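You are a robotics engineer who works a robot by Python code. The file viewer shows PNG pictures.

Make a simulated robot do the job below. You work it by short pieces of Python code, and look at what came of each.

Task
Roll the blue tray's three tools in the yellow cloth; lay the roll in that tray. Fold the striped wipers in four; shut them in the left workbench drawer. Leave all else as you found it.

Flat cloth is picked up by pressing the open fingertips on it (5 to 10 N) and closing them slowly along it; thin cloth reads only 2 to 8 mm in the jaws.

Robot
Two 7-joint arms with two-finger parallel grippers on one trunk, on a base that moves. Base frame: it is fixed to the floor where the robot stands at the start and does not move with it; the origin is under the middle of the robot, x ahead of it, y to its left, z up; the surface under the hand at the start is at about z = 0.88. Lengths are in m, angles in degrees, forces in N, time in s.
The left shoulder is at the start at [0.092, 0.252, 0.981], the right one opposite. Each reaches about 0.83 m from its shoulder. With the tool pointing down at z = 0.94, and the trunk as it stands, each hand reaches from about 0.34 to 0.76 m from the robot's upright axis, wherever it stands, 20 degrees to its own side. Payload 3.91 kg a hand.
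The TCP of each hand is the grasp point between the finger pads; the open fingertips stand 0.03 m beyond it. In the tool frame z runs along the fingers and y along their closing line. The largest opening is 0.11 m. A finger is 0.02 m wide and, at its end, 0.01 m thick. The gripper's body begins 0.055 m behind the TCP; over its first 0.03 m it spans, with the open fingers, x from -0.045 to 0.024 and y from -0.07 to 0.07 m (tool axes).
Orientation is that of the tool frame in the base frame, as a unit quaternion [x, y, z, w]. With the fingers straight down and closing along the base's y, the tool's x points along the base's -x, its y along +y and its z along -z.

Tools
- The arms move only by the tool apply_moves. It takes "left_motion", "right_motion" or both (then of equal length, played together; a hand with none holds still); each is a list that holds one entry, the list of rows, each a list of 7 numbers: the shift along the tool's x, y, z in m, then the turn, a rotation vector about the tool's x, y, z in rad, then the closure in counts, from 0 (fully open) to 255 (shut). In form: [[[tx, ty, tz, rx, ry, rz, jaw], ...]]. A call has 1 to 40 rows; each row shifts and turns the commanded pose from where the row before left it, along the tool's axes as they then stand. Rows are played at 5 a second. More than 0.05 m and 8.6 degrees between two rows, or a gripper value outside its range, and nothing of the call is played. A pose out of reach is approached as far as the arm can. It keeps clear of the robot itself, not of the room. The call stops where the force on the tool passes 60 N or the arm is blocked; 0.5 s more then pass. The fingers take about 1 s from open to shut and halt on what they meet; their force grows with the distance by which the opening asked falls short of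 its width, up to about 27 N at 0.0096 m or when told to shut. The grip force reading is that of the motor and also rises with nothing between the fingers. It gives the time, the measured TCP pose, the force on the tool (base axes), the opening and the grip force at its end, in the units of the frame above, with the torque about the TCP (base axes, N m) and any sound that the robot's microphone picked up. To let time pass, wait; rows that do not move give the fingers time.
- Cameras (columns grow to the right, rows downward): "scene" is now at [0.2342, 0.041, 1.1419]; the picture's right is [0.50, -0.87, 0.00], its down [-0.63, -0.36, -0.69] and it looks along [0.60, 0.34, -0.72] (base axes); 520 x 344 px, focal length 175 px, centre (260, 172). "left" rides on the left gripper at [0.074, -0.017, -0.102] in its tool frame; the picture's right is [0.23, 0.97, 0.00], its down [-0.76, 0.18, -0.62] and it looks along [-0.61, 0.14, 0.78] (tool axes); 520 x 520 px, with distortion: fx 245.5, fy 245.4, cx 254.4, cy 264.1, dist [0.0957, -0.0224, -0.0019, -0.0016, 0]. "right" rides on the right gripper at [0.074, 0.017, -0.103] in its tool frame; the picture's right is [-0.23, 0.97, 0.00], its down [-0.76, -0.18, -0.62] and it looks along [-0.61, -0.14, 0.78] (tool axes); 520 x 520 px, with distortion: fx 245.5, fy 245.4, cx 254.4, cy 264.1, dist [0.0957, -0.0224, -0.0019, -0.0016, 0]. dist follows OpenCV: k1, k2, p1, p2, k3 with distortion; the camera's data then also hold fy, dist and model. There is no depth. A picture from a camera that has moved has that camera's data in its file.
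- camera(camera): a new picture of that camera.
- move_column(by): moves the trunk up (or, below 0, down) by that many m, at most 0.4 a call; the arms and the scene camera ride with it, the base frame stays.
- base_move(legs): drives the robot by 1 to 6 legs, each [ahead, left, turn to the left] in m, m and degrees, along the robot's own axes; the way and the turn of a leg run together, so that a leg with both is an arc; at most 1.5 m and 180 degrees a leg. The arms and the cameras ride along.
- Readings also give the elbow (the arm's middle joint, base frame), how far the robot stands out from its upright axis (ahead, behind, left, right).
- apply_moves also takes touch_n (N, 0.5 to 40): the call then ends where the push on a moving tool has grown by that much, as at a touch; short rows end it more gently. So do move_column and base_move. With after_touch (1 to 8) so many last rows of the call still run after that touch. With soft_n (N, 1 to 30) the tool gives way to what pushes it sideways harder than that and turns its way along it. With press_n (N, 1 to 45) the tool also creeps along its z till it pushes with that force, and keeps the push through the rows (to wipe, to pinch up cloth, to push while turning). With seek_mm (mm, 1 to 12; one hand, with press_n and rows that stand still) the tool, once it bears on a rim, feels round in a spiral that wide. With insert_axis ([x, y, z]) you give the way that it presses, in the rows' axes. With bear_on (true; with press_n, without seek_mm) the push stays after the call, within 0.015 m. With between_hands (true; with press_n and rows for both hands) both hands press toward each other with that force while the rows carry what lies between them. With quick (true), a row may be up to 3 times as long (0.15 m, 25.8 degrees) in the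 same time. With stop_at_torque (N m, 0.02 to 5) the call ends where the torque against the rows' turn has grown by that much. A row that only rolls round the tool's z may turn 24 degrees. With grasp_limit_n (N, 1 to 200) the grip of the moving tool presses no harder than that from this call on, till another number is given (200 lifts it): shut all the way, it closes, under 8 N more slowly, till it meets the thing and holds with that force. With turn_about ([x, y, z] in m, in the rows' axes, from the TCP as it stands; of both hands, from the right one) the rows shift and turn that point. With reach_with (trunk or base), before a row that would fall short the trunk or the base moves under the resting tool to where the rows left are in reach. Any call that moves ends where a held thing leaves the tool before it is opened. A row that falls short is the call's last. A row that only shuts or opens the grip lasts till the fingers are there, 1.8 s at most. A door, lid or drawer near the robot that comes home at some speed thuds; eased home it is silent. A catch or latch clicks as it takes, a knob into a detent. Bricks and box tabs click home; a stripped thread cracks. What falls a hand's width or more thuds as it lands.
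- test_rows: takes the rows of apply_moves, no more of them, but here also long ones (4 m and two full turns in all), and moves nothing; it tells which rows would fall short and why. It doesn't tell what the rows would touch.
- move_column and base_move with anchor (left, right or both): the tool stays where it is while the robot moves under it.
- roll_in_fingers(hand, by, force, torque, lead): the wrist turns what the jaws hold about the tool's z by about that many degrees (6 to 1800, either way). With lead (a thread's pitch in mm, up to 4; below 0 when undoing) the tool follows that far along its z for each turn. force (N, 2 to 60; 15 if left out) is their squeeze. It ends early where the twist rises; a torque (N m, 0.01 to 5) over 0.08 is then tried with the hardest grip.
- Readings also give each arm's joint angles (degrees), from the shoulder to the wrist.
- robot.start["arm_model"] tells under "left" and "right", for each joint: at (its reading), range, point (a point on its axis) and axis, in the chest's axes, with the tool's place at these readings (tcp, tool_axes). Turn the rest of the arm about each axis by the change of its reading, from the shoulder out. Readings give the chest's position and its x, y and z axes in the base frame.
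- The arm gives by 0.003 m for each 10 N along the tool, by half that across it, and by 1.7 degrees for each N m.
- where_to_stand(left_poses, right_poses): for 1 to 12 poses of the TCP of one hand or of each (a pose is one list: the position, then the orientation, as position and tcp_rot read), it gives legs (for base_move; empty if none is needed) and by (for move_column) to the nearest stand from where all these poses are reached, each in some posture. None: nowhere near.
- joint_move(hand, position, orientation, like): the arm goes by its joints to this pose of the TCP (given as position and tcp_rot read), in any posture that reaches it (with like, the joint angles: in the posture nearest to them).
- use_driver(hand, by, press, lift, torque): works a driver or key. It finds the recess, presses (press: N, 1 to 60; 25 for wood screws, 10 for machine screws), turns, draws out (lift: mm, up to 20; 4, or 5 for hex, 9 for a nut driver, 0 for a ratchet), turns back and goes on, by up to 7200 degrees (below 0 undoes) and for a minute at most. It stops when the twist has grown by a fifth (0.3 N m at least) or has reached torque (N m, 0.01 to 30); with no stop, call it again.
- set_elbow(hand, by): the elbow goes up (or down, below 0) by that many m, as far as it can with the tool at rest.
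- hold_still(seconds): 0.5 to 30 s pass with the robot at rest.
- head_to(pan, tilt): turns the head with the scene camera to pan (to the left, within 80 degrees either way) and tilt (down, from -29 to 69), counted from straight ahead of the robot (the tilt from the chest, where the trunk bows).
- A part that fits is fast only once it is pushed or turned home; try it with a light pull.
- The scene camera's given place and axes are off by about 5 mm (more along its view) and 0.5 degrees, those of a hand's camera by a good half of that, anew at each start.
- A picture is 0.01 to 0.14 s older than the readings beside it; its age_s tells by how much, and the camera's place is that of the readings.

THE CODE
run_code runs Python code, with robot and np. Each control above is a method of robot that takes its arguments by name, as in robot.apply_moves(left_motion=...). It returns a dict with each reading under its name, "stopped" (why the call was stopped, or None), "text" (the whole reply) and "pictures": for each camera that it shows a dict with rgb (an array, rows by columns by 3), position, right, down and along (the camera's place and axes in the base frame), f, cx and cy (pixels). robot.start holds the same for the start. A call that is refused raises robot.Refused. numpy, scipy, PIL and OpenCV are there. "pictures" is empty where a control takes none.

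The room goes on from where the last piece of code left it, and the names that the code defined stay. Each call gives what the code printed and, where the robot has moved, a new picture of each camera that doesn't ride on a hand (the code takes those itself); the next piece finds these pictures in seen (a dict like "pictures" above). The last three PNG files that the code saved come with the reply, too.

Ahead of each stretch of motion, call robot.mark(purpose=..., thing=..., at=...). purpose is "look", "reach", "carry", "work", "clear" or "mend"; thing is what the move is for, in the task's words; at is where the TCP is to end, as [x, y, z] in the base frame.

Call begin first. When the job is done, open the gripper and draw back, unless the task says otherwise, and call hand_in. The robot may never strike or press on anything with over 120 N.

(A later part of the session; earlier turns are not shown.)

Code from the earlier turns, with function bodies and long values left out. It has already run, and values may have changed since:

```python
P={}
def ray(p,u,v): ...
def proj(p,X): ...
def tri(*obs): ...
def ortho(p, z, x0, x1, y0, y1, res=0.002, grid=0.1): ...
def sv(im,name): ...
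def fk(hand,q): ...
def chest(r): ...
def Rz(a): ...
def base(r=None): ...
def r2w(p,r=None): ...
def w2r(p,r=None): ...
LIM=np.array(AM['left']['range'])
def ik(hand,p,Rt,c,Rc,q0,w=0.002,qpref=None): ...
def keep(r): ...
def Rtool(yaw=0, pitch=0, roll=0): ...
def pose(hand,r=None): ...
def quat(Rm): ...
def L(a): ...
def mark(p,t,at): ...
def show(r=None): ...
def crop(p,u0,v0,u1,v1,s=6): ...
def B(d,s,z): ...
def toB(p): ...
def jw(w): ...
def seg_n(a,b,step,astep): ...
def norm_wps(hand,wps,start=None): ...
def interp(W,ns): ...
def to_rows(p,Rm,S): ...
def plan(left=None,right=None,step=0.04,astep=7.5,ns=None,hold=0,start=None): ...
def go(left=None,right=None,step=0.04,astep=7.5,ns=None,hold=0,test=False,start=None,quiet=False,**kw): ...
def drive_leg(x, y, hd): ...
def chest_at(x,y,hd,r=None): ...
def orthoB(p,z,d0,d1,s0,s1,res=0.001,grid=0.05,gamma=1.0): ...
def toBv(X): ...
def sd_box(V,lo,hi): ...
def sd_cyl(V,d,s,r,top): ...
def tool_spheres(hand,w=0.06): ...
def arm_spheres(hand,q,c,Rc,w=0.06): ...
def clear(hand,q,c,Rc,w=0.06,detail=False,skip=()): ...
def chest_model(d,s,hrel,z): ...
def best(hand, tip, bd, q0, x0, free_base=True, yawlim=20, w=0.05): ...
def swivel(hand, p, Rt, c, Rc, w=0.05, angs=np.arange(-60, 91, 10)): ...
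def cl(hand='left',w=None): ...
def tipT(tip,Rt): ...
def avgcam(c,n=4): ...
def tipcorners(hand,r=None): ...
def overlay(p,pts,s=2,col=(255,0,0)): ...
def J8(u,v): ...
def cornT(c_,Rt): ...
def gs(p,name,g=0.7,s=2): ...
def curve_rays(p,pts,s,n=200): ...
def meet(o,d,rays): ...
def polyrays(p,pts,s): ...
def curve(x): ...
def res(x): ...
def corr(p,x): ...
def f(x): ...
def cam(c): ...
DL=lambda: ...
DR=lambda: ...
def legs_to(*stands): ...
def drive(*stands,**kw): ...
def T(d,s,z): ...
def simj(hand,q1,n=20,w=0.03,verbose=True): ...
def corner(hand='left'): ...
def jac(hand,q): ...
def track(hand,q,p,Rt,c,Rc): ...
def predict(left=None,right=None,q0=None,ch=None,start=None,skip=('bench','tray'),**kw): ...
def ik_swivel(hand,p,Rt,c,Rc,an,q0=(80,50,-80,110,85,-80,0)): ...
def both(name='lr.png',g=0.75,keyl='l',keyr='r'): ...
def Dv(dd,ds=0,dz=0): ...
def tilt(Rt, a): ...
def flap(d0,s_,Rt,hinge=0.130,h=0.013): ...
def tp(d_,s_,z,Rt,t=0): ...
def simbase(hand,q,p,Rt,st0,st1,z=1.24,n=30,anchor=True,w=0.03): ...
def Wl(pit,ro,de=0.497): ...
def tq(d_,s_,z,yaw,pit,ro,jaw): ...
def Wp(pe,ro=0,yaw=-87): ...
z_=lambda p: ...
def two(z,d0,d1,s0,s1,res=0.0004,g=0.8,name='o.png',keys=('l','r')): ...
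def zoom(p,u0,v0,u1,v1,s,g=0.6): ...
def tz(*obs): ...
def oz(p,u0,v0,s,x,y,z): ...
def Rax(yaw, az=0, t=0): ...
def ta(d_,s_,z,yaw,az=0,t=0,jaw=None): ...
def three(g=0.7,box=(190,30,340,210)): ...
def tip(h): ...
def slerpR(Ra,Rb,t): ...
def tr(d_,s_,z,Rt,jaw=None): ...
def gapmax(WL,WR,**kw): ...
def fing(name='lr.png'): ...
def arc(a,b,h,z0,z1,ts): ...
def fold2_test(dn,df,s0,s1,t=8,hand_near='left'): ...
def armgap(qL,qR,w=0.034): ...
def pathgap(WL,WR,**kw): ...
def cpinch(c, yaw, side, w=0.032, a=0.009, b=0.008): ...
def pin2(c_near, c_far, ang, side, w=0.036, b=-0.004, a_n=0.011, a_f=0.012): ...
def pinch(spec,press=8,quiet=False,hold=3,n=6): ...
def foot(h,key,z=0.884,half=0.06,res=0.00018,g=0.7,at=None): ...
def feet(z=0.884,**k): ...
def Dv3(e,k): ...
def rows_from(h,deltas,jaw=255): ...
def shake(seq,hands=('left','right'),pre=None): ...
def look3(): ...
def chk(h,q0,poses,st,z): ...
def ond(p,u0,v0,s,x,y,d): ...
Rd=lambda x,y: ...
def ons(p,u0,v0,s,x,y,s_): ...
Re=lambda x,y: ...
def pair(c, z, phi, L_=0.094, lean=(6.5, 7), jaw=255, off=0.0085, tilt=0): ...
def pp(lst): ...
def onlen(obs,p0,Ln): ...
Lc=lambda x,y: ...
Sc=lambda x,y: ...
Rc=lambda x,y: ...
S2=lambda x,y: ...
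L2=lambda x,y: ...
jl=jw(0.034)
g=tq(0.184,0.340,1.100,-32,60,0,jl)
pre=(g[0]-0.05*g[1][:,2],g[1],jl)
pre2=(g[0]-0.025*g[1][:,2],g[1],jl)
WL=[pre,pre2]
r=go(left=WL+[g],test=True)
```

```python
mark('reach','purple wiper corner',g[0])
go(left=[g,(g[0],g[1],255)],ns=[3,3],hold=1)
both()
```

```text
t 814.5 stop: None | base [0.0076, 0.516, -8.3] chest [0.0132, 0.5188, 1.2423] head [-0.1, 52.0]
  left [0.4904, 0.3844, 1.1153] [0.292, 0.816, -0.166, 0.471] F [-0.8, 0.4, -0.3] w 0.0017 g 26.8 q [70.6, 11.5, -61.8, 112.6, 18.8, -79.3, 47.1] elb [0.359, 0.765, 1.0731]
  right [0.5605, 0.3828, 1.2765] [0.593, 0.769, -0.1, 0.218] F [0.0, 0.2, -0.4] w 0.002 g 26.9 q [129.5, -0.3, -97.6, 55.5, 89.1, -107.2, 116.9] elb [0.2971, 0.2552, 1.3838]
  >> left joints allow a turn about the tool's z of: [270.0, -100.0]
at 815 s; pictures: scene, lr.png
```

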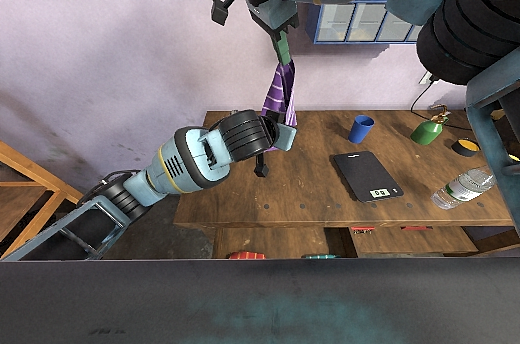

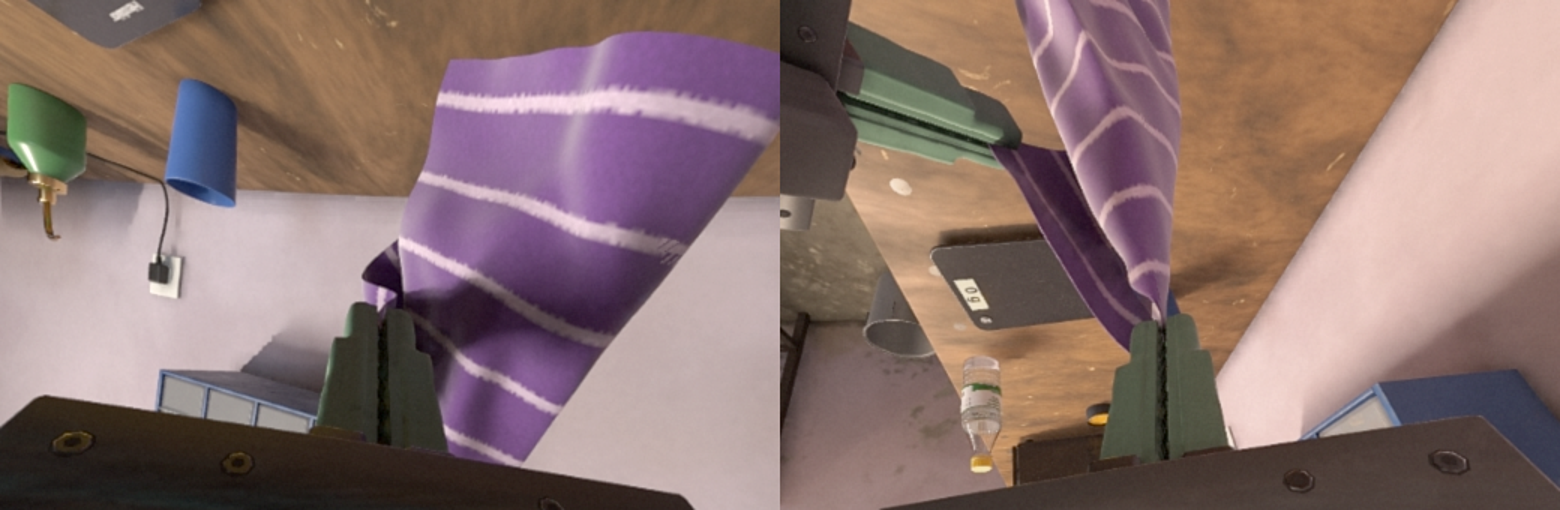

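```python
print(LIM)
jo=jw(0.036)
pl,Rl=pose('left'); pr,Rr=pose('right')
for yl,az,t in ((-90,20,30),(-90,45,35),(-100,30,35),(-80,40,40)):
    WL=[(pl,Rl,255),(pl,Rl,255),tq(0.17,0.28,1.17,-55,48,0,255),ta(0.17,0.22,1.28,yl,az,t,255)]
    predict(left=WL)
for ye,pe in ((50,55),(70,55),(35,55)):
    WR=[(pr,Rr,jo),ta(0.24,0.37,1.27,-55,35,24,jo),ta(0.19,0.47,1.22,0,90,25,jo),tq(0.12,0.42,1.08,ye,pe,0,jo)]
    predict(right=WR)
```

```text
[[ -66.  170.]
 [ -23.  147.]
 [-147.  147.]
 [   2.  144.]
 [-164.  164.]
 [-115.  115.]
 [-172.  172.]]
  pred left q [ 104.   19.  -48.   86.   90. -102.  -22.] elb [ 0.016 -0.082  1.265] clear (0.321, {}) err 0.0 limit (13, 6) minj6 78
  pred left q [104.  22. -51.  98.  79. -98. -18.] elb [ 0.011 -0.098  1.265] clear (0.323, {}) err 0.0 limit (17, 6) minj6 78
  pred left q [103.  23. -49.  94.  86. -97. -30.] elb [ 0.011 -0.101  1.257] clear (0.323, {}) err 0.0 limit (18, 6) minj6 78
  pred left q [101.  24. -48. 101.  79. -94.  -8.] elb [ 0.008 -0.11   1.246] clear (0.323, {}) err 0.0 limit (21, 6) minj6 78
  pred right q [102.  70. -95. 131.  69. -32.  20.] elb [-0.172  0.81   1.232] clear (0.155, {}) err 0.0 limit (7, 6) minj6 32
  pred right q [ 94.  67. -85. 118. 112. -38. -34.] elb [-0.162  0.805  1.217] clear (0.131, {}) err 0.0 limit (7, 6) minj6 38
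  pred right q [103.  67. -97. 138.  42. -45.  56.] elb [-0.156  0.803  1.234] clear (0.156, {}) err 0.0 limit (6, 4) minj6 45
at 815 s; pictures: none, as the robot has not moved
```

```python
WL=[(pl,Rl,255),tq(0.178,0.315,1.125,-40,56,0,255),tq(0.17,0.265,1.20,-62,45,0,255),ta(0.17,0.215,1.285,-92,30,32,255)]
WR=[(pr,Rr,jo),ta(0.24,0.40,1.27,-50,40,24,jo),ta(0.20,0.48,1.22,-5,90,25,jo),tq(0.135,0.455,1.11,45,50,0,jo)]
predict(left=WL,right=WR,ns=[3,0,0,0]); gp=pathgap(WL,WR,ns=[3,0,0,0]); print(gp)
r=go(left=WL,right=WR,ns=[3,0,0,0],test=True)
if gp[0]>0.03 and 'every row' in r['text']:
    mark('work','purple wiper: hang it from its corner',WL[-1][0])
    go(left=WL,right=WR,ns=[3,0,0,0],hold=2)
    both(); P['s']=cam('scene'); sv(zoom(P['s'],130,0,400,240,4,0.8),'s.png')
```

```text
pred left q [ 104.   21.  -48.   91.   86. -101.  -23.] elb [ 0.013 -0.092  1.264] clear (0.323, {}) err 0.0 limit (14, 6) minj6 78
  pred right q [107.  71. -92. 128.  79. -42.  17.] elb [-0.179  0.814  1.247] clear (0.169, {}) err 0.0 limit (8, 6) minj6 42
(0.076, 8)
21 rows: every row is in reach
t 820.2 stop: None | base [0.0076, 0.516, -8.3] chest [0.0134, 0.5187, 1.242] head [-0.1, 52.0]
  left [0.5059, 0.5099, 1.3098] [0.733, 0.621, -0.086, 0.264] F [-0.7, 0.3, -0.7] w 0.0017 g 27.3 q [103.7, 21.4, -47.8, 91.7, 86.0, -100.7, -22.8] elb [0.3969, 0.82, 1.2619]
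  right [0.4281, 0.2467, 1.1302] [-0.288, 0.86, 0.132, 0.401] F [0.5, 0.2, -0.4] w 0.036 g 0.1 q [106.9, 70.8, -91.5, 128.5, 78.0, -42.7, 18.7] elb [0.0899, -0.0542, 1.246]
  >> left joints allow a turn about the tool's z of: [140.0, -190.0]
  >> right joints allow a turn about the tool's z of: [150.0, -190.0]
at 821 s; pictures: scene, lr.png, s.png
```

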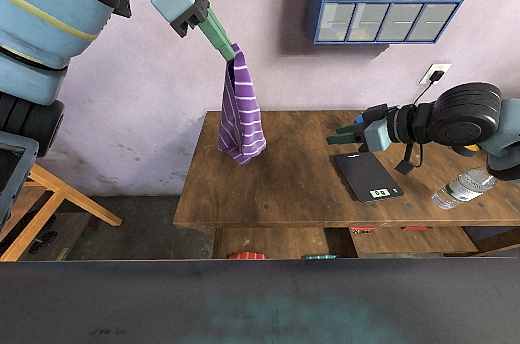

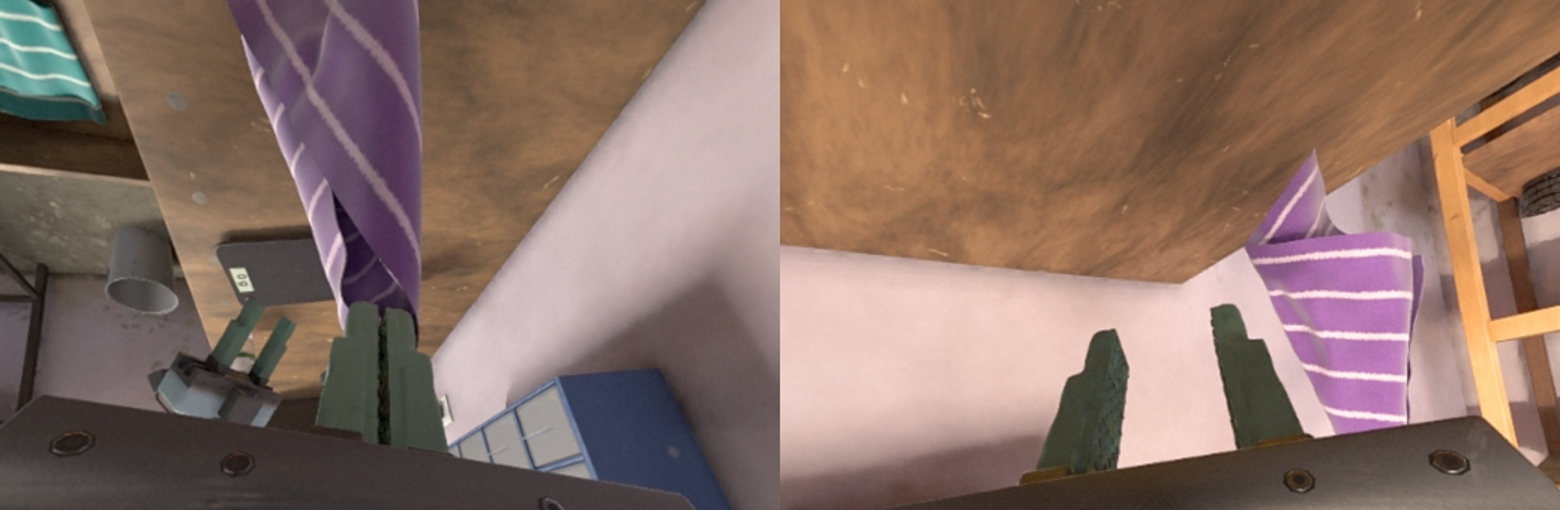

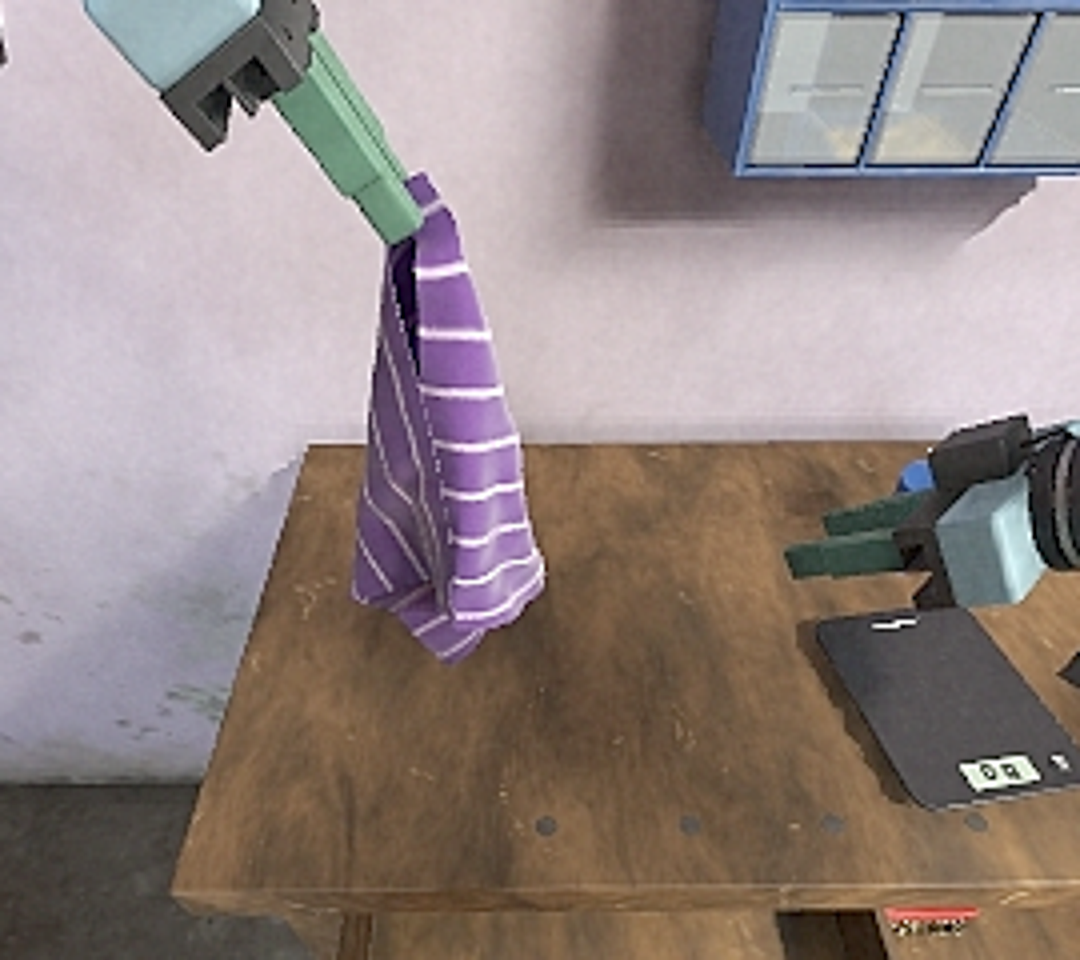

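```python
P['s']=avgcam('scene',6); P['r']=avgcam('right',3); P['l']=avgcam('left',3)
sv(zoom(P['s'],205,35,285,175,8,0.8),'s.png')
sv(zoom(P['r'],290,80,450,300,5,0.9),'r.png')
sv(zoom(P['l'],120,0,330,230,4,0.6),'l.png')
```

```text
at 821 s; pictures: s.png, r.png, l.png
```

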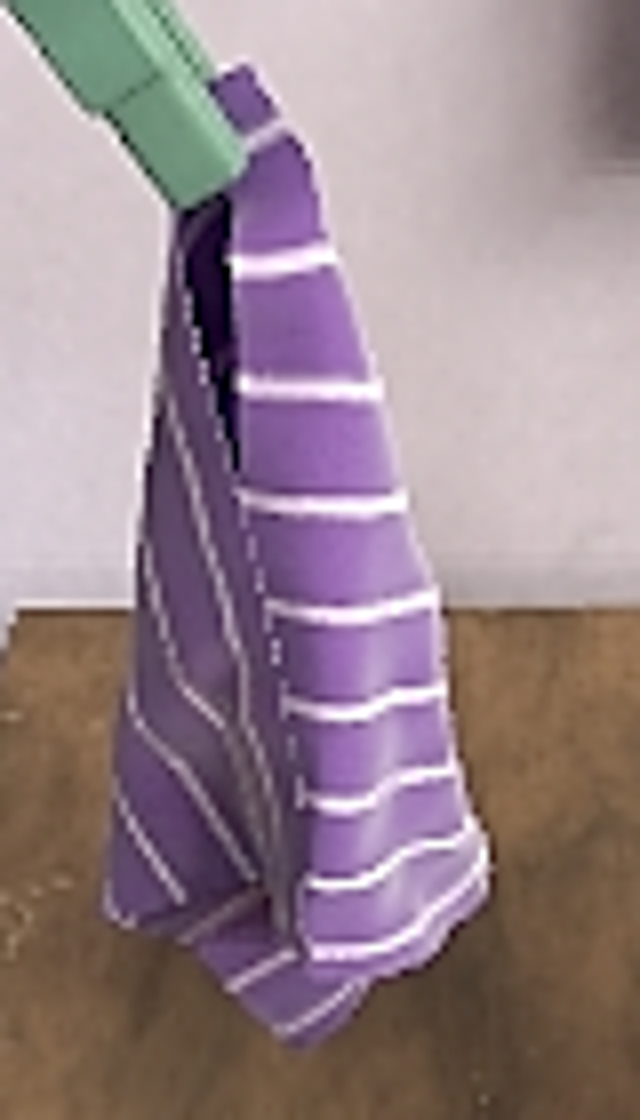

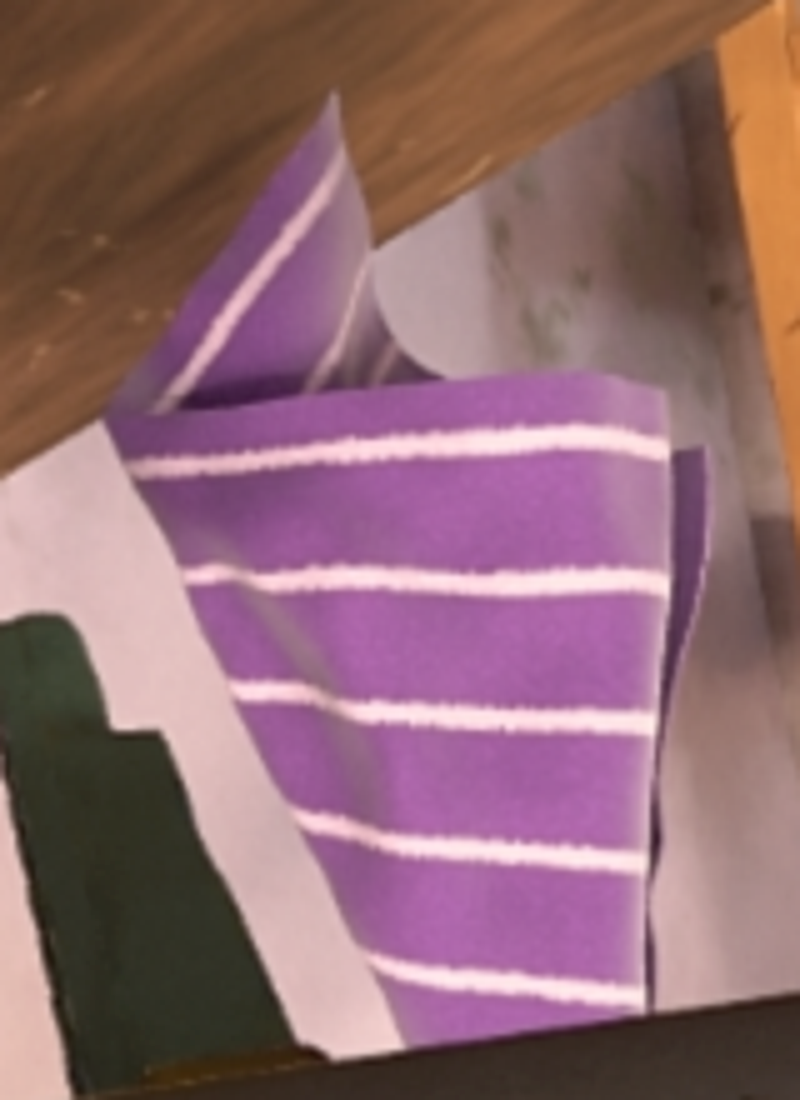

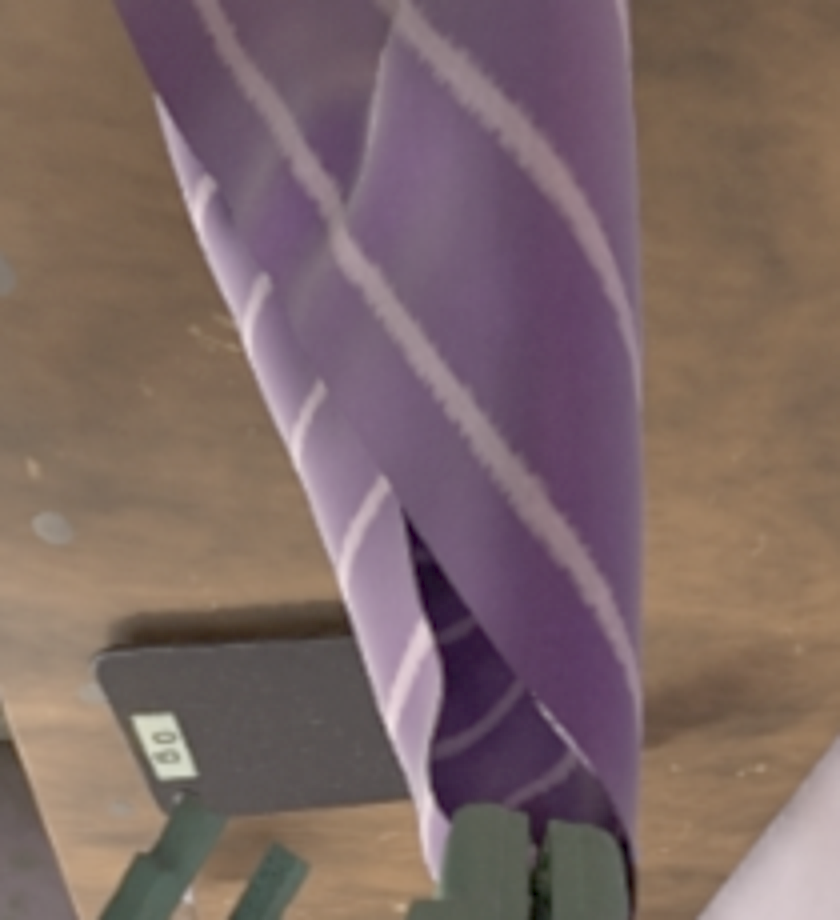

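```python
S_=lambda x,y:(P['s'],205,35,8,x,y); R_=lambda x,y:(P['r'],290,80,5,x,y); L_=lambda x,y:(P['l'],120,0,4,x,y)
print('C2',tz(S_(308,978),R_(665,390)))
print('st9',tz(S_(308,953),R_(668,443)))
print('st8',tz(S_(308,885),R_(668,582)))
print('st7',tz(S_(303,800),R_(655,722)))
print('st6',tz(S_(288,703),R_(645,862)))
print('C1',tz(S_(305,950),R_(705,447)))
print('low',tz(S_(300,1050),R_(335,90)))
print('rightfold',tz(S_(488,870),R_(125,470)))
print(toB(tip('left')), toB(P['s']['position']), toB(P['r']['position']), toB(P['l']['position']))
sv(zoom(P['l'],60,0,330,230,3,0.6),'l.png')
```

```text
C2 (array([0.1266, 0.2133, 1.0439]), [0.0023, 0.0023])
st9 (array([0.1274, 0.2141, 1.0557]), [0.0023, 0.0023])
st8 (array([0.1306, 0.2162, 1.0858]), [0.0015, 0.0015])
st7 (array([0.1376, 0.2165, 1.1161]), [0.0013, 0.0013])
st6 (array([0.1455, 0.2141, 1.1477]), [0.0009, 0.0009])
C1 (array([0.1222, 0.2137, 1.0606]), [0.0037, 0.0037])
low (array([0.1948, 0.1975, 0.923 ]), [0.0025, 0.0025])
rightfold (array([0.2149, 0.2813, 1.0213]), [0.004, 0.004])
[0.1691 0.2138 1.2844] [-0.2118  0.2566  1.4098] [0.0157 0.55   1.1397] [0.127  0.0899 1.3607]
at 821 s; pictures: l.png
```

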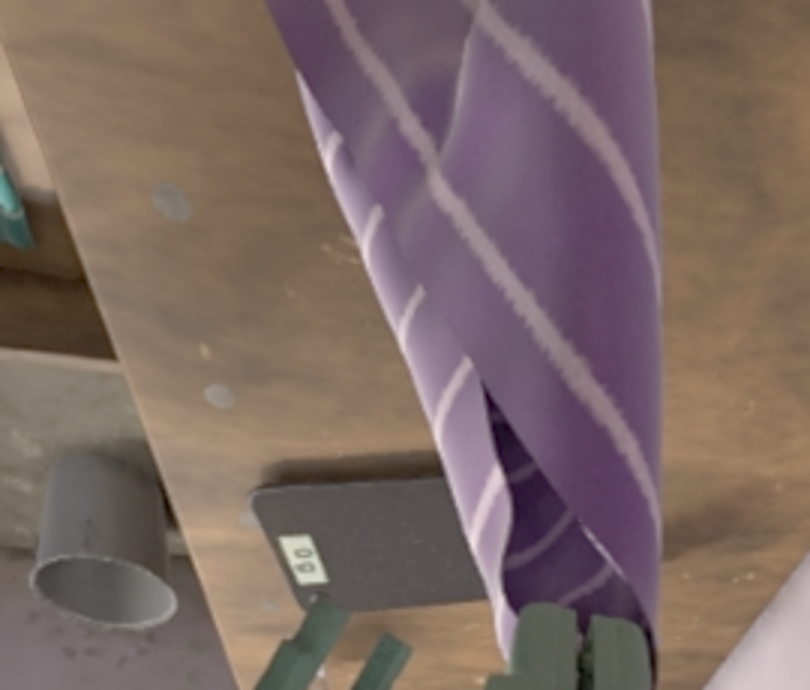

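```python
for yl,az,t in ((-180,90,40),(-200,70,40),(-215,55,42),(-225,45,42)):
    WL=[ta(0.17,0.225,1.288,(-92+yl)/2,(30+az)/2+10,34,255),ta(0.18,0.235,1.29,yl,az,t,255)]
    print(yl,az,t); predict(left=WL); print(pathgap(WL,None))
for yl,az,t in ((90,0,42),(100,30,42)):
    WL=[ta(0.17,0.225,1.288,-30,25,34,255),ta(0.17,0.225,1.288,30,20,36,255),ta(0.18,0.235,1.29,yl,az,t,255)]
    print(yl,az,t); predict(left=WL); print(pathgap(WL,None))
```

```text
-180 90 40
  pred left q [ 120.   15.  -72.   97.   69. -104. -104.] elb [ 0.006 -0.05   1.345] clear (0.331, {}) err 0.0 limit (10, 6) minj6 102
(0.187, 14)
-200 70 40
  pred left q [ 115.   21.  -65.  101.   72.  -96. -123.] elb [ 0.007 -0.085  1.317] clear (0.332, {}) err 0.0 limit (13, 6) minj6 96
(0.21, 16)
-215 55 42
  pred left q [ 110.   24.  -60.  102.   74.  -90. -139.] elb [ 0.005 -0.106  1.291] clear (0.332, {}) err 0.0 limit (13, 6) minj6 90
(0.229, 15)
-225 45 42
  pred left q [ 107.   25.  -56.  100.   79.  -88. -151.] elb [ 0.006 -0.112  1.276] clear (0.333, {}) err 0.0 limit (14, 6) minj6 88
(0.239, 17)
90 0 42
  pred left q [  99.   16.  -40.   77.   95. -100.  154.] elb [ 0.021 -0.067  1.239] clear (0.314, {}) err 0.0 limit (13, 6) minj6 100
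(0.253, 7)
100 30 42
  pred left q [ 97.  19. -41.  95.  79. -96. 169.] elb [ 0.016 -0.085  1.229] clear (0.327, {}) err 0.0 limit (3, 7) minj6 96
(0.25, 27)
at 821 s; pictures: none, as the robot has not moved
```

```python
WL=[ta(0.17,0.225,1.288,-146,60,34,255),ta(0.18,0.24,1.29,-200,70,40,255)]
mark('work','purple wiper: turn its free corner to the right hand',WL[-1][0])
go(left=WL,hold=4)
def looks():
    P['s']=avgcam('scene',6); P['r']=avgcam('right',3); P['l']=avgcam('left',3)
    sv(zoom(P['s'],205,35,305,175,8,0.8),'s.png')
    sv(zoom(P['r'],250,60,470,300,4,0.9),'r.png')
    sv(zoom(P['l'],60,0,460,300,3,0.6),'l.png')
looks()
```

```text
t 825.0 stop: None | base [0.0076, 0.516, -8.3] chest [0.0141, 0.5186, 1.2412] head [-0.1, 52.0]
  left [0.5027, 0.4763, 1.3133] [0.913, -0.222, 0.333, 0.083] F [-0.6, 0.1, -0.3] w 0.0017 g 27.2 q [117.6, 20.8, -68.1, 100.3, 73.3, -93.9, -122.0] elb [0.387, 0.8132, 1.3281]
  right [0.4282, 0.2467, 1.1302] [-0.288, 0.86, 0.132, 0.401] F [0.4, 0.6, -0.5] w 0.036 g 0.0 q [107.1, 70.9, -91.3, 128.6, 78.1, -42.9, 18.7] elb [0.09, -0.0549, 1.245]
  >> left joints allow a turn about the tool's z of: [50.0, -300.0]
at 827 s; pictures: scene, s.png, r.png, l.png
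```

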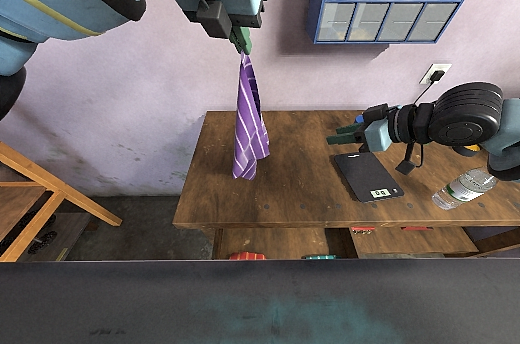

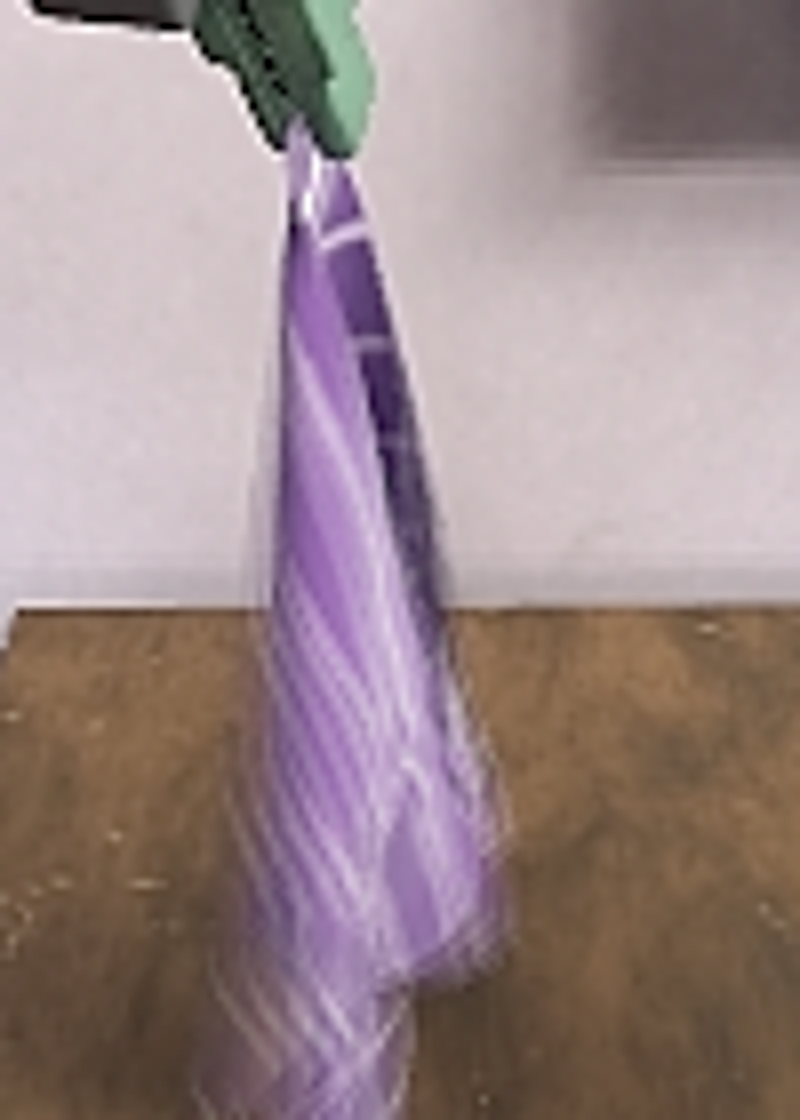

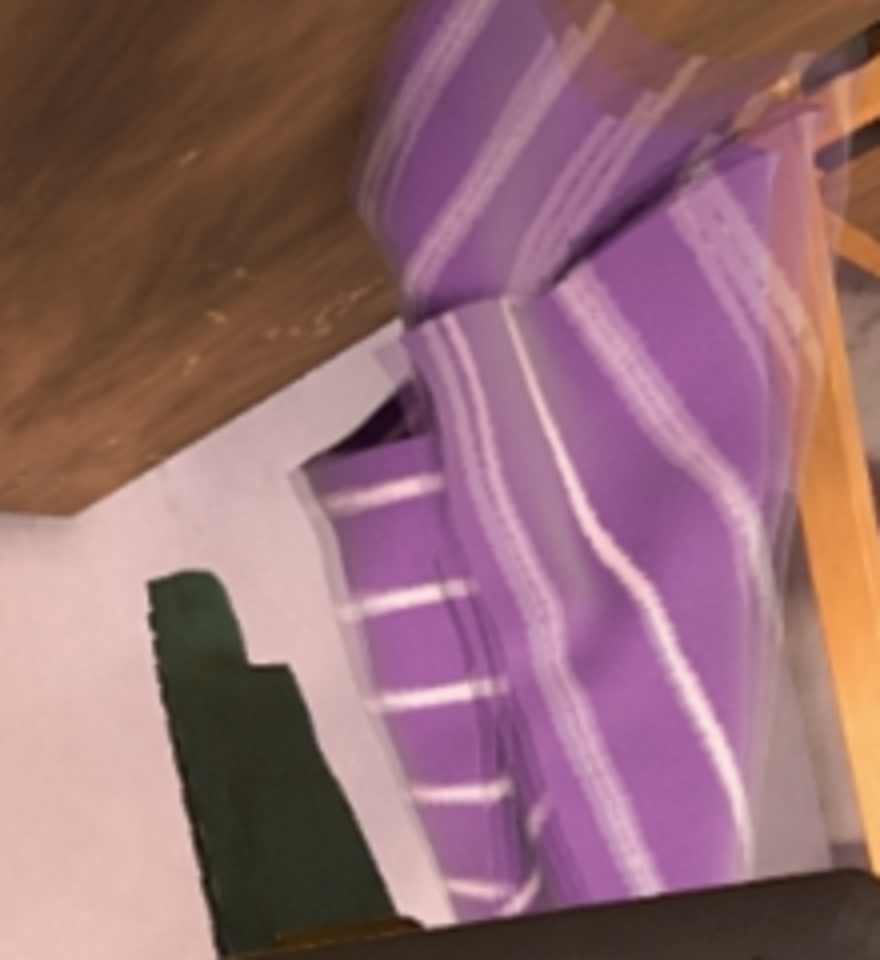

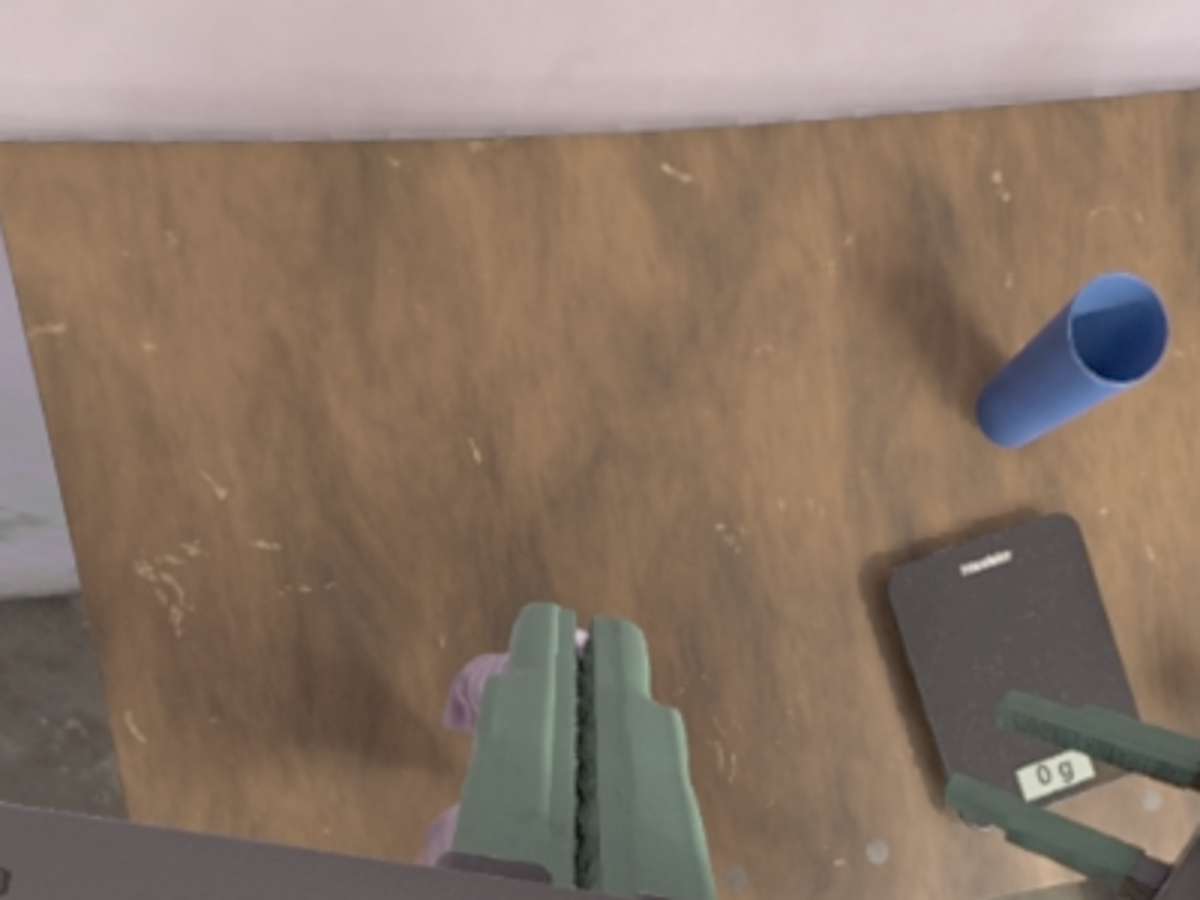

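```python
keep(robot.hold_still(seconds=3))
def looks(sb=(205,35,305,195),rb=(250,20,490,300)):
    P['s']=avgcam('scene',4); P['r']=avgcam('right',2); P['l']=cam('left')
    sv(zoom(P['s'],*sb,7,0.8),'s.png')
    sv(zoom(P['r'],*rb,4,0.9),'r.png')
looks()
```

```text
at 833 s; pictures: scene, s.png, r.png
```

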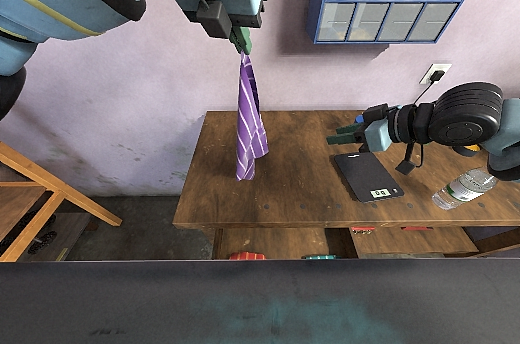

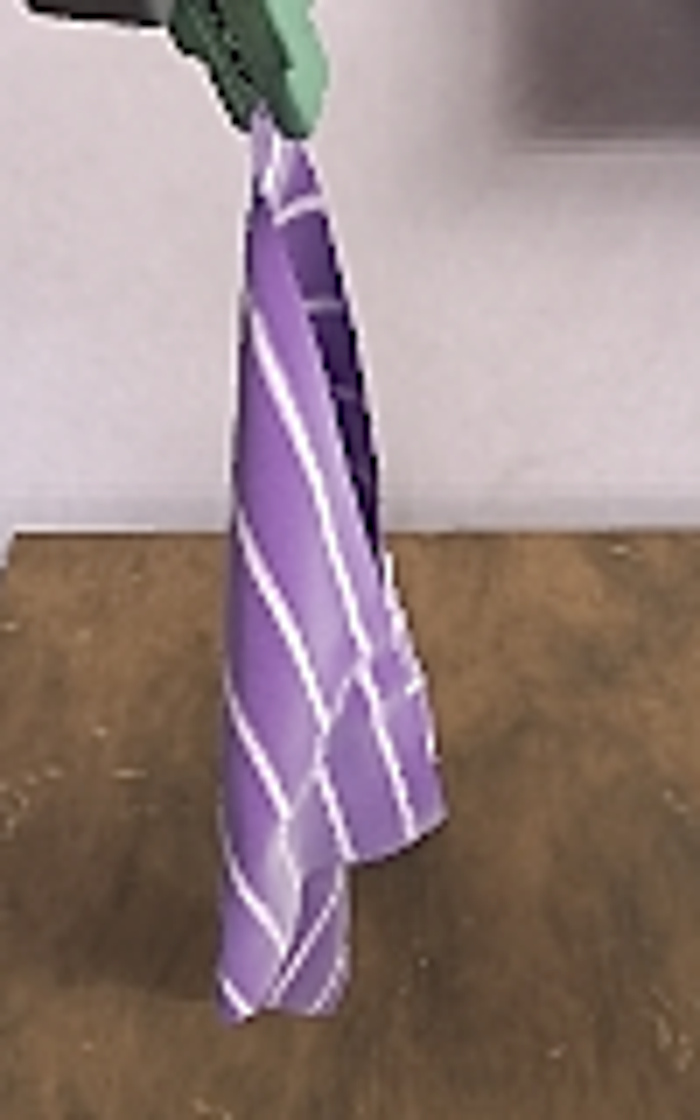

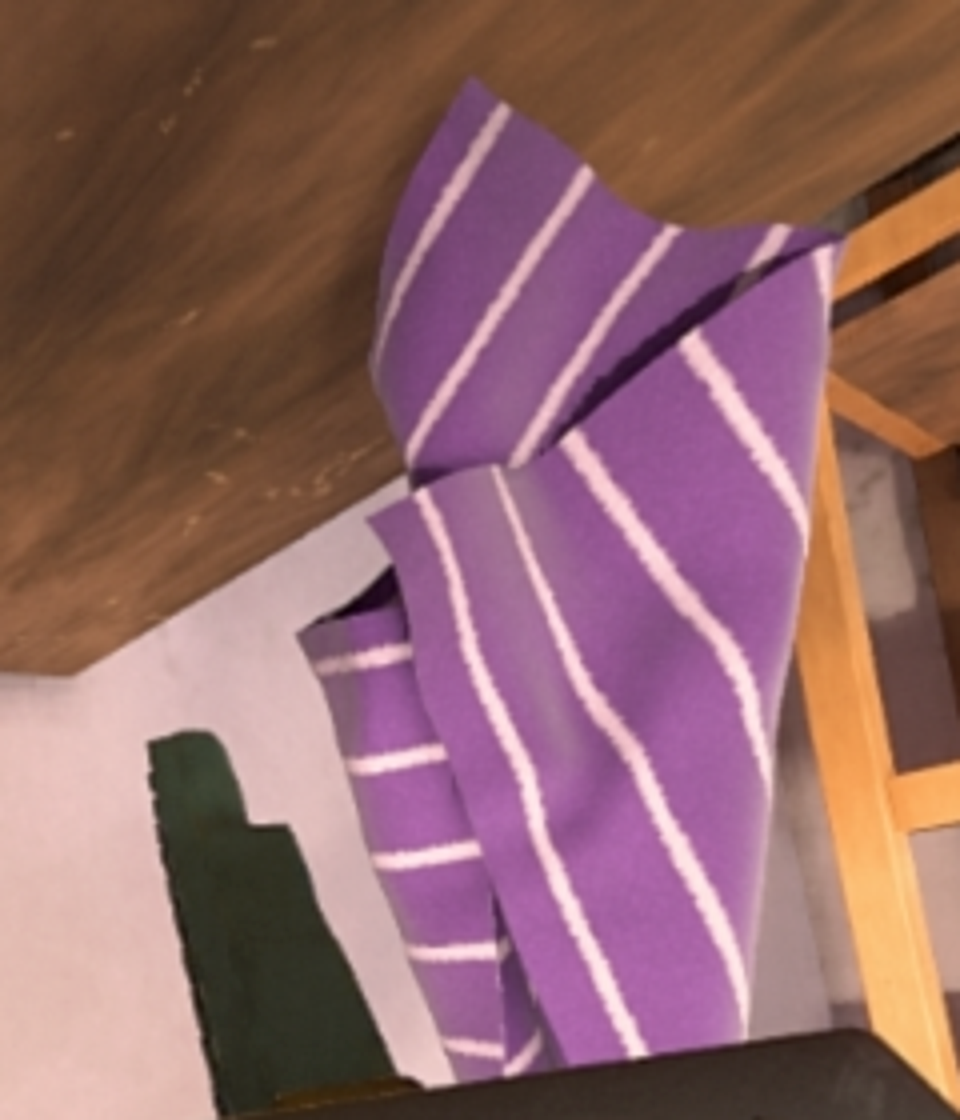

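```python
S_=lambda x,y:(P['s'],205,35,7,x,y); R_=lambda x,y:(P['r'],250,20,4,x,y)
print('C1',tz(S_(446,815),R_(365,517)))
print('st1',tz(S_(413,840),R_(420,490)))
print('st2',tz(S_(350,862),R_(497,465)))
print('st3',tz(S_(297,878),R_(568,433)))
print('st4',tz(S_(283,950),R_(688,335)))
print('low',tz(S_(345,1010),R_(472,78)))
print('kink st1',tz(S_(365,660),R_(530,790)))
print('far flap fold',tz(S_(433,758),R_(318,668)),tz(S_(420,685),R_(350,766)))
print(toB(tip('left')), toB(tip('right')))
```

```text
C1 (array([0.1749, 0.2876, 1.0179]), [0.0021, 0.0021])
st1 (array([0.1658, 0.2729, 1.0123]), [0.0015, 0.0015])
st2 (array([0.1582, 0.2449, 1.0056]), [0.0022, 0.0022])
st3 (array([0.1505, 0.2214, 0.9997]), [0.005, 0.005])
st4 (array([0.1199, 0.2158, 0.9892]), [0.0036, 0.0036])
low (array([0.1522, 0.2402, 0.8997]), [0.0035, 0.0035])
kink st1 (array([0.1645, 0.2518, 1.105 ]), [0.0073, 0.0073])
far flap fold (array([0.1942, 0.2832, 1.045 ]), [0.0061, 0.0061]) (array([0.1969, 0.2762, 1.0783]), [0.0022, 0.0022])
[0.1806 0.2403 1.2903] [0.1348 0.4549 1.1109]
at 833 s; pictures: none, as the robot has not moved
```

```python
jr=jw(0.026)
for ye,pe in ((95,65),(105,65),(112,65),(105,55)):
    u=np.array([np.cos(np.radians(ye))*np.sin(np.radians(pe)),-np.sin(np.radians(ye))*np.sin(np.radians(pe)),-np.cos(np.radians(pe))])
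    G=np.array([0.167,0.273,1.021])
    WR=[tq(0.17,0.385,1.07,80,pe-5,0,jr),tq(*(G-0.04*u),ye,pe,0,jr),tq(*G,ye,pe,0,jr)]
    print(ye,pe); predict(right=WR); print(pathgap(None,WR))
```

```text
95 65
  pred right q [ 83.  36. -80.  85. 134. -50. -72.] elb [-0.041  0.68   1.142] clear (0.095, {}) err 0.0 limit (20, 4) minj6 35
(0.21, 0)
105 65
  pred right q [ 84.  30. -79.  75. 137. -63. -81.] elb [-0.026  0.652  1.141] clear (0.095, {}) err 0.0 limit (20, 4) minj6 35
(0.21, 0)
112 65
  pred right q [ 85.  26. -79.  66. 139. -73. -86.] elb [-0.014  0.628  1.143] clear (0.095, {}) err 0.0 limit (20, 4) minj6 35
(0.21, 0)
105 55
  pred right q [ 89.  30. -83.  78. 130. -63. -73.] elb [-0.017  0.651  1.168] clear (0.114, {}) err 0.0001 limit (20, 4) minj6 40
(0.204, 8)
at 833 s; pictures: none, as the robot has not moved
```

```python
ye,pe=108,65
def udir(ye,pe): return np.array([np.cos(np.radians(ye))*np.sin(np.radians(pe)),-np.sin(np.radians(ye))*np.sin(np.radians(pe)),-np.cos(np.radians(pe))])
u=udir(ye,pe); G=np.array([0.167,0.273,1.021])
WR=[tq(0.17,0.385,1.07,80,pe-5,0,jr),tq(*(G-0.042*u),ye,pe,0,jr)]
mark('reach','purple wiper: second corner',WR[-1][0])
go(right=WR,hold=2)
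P['s']=avgcam('scene',4); P['r']=cam('right')
sv(zoom(P['s'],225,90,325,195,8,0.8),'s.png'); sv(zoom(P['r'],140,60,400,320,4,0.9),'r.png')
```

```text
t 835.2 stop: None | base [0.0076, 0.516, -8.3] chest [0.0139, 0.5186, 1.242] head [-0.1, 52.0]
  left [0.5031, 0.4765, 1.313] [0.913, -0.223, 0.333, 0.083] F [-0.6, 0.3, -0.4] w 0.0017 g 26.8 q [117.4, 20.8, -68.2, 100.2, 73.2, -93.8, -122.0] elb [0.387, 0.8132, 1.3281]
  right [0.5134, 0.3738, 1.0504] [0.65, -0.538, -0.415, -0.34] F [-0.2, 0.6, 0.1] w 0.0252 g 0.1 q [85.7, 30.6, -78.2, 68.6, 139.8, -72.9, -84.7] elb [0.264, 0.0831, 1.1541]
  >> right joints allow a turn about the tool's z of: [270.0, -90.0]
at 836 s; pictures: scene, s.png, r.png
```

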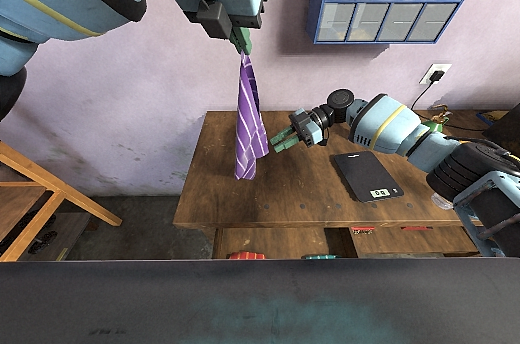

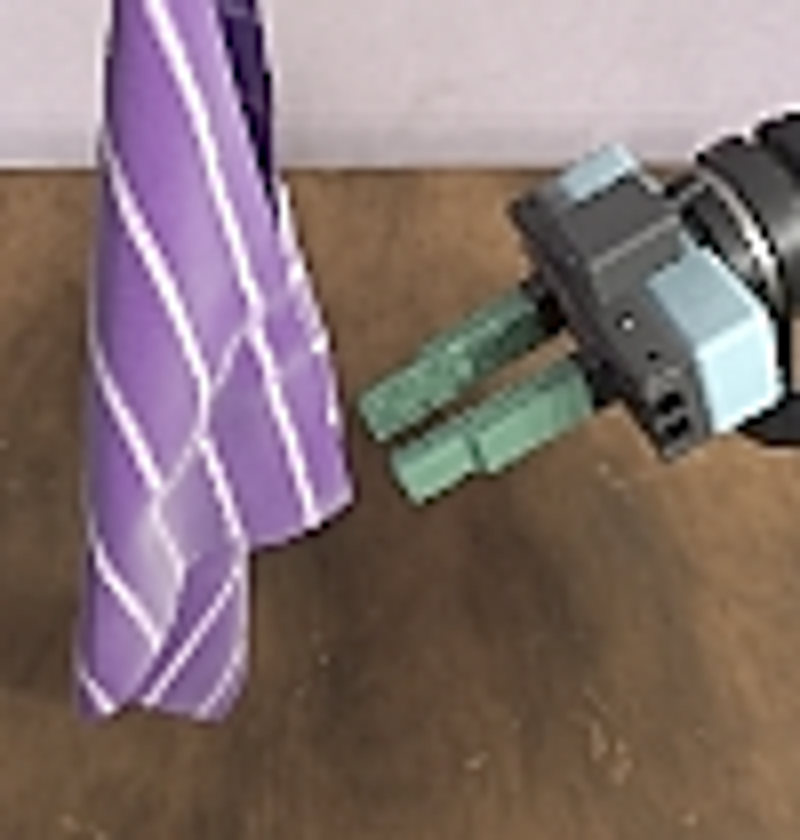

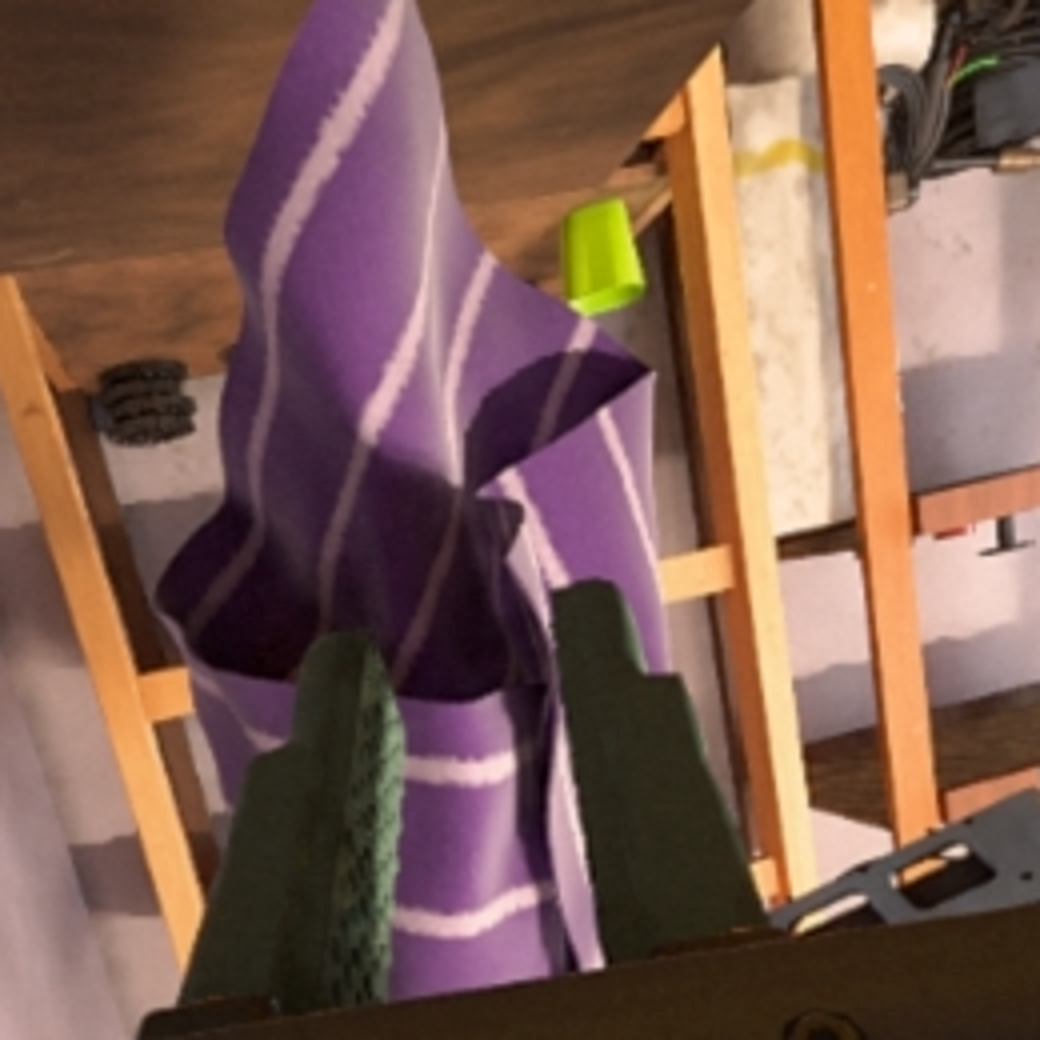

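```python
old=(P['r'],)
S_=lambda x,y:(P['s'],225,90,8,x,y); R_=lambda x,y:(P['r'],140,60,4,x,y)
C,e=tz(S_(356,500),R_(508,555)); print(C,e)
pr,Rr=pose('right')
def intool(X): return (Rr.T@(B(*X)-tip('right'))).round(4)
print(intool(C))
C_,e=tz(S_(315,527),R_(523,512)); print(C_,e,intool(C_))
sv(zoom(P['r'],220,150,320,310,7,0.6),'r.png')
# planned finger places drawn in the picture
```

```text
[0.1651 0.2898 1.0234] [0.0018, 0.0018]
[0.0039 0.0061 0.0254]
[0.1569 0.2743 1.0165] [0.0025, 0.0025] [0.0028 0.0089 0.044 ]
at 836 s; pictures: r.png
```

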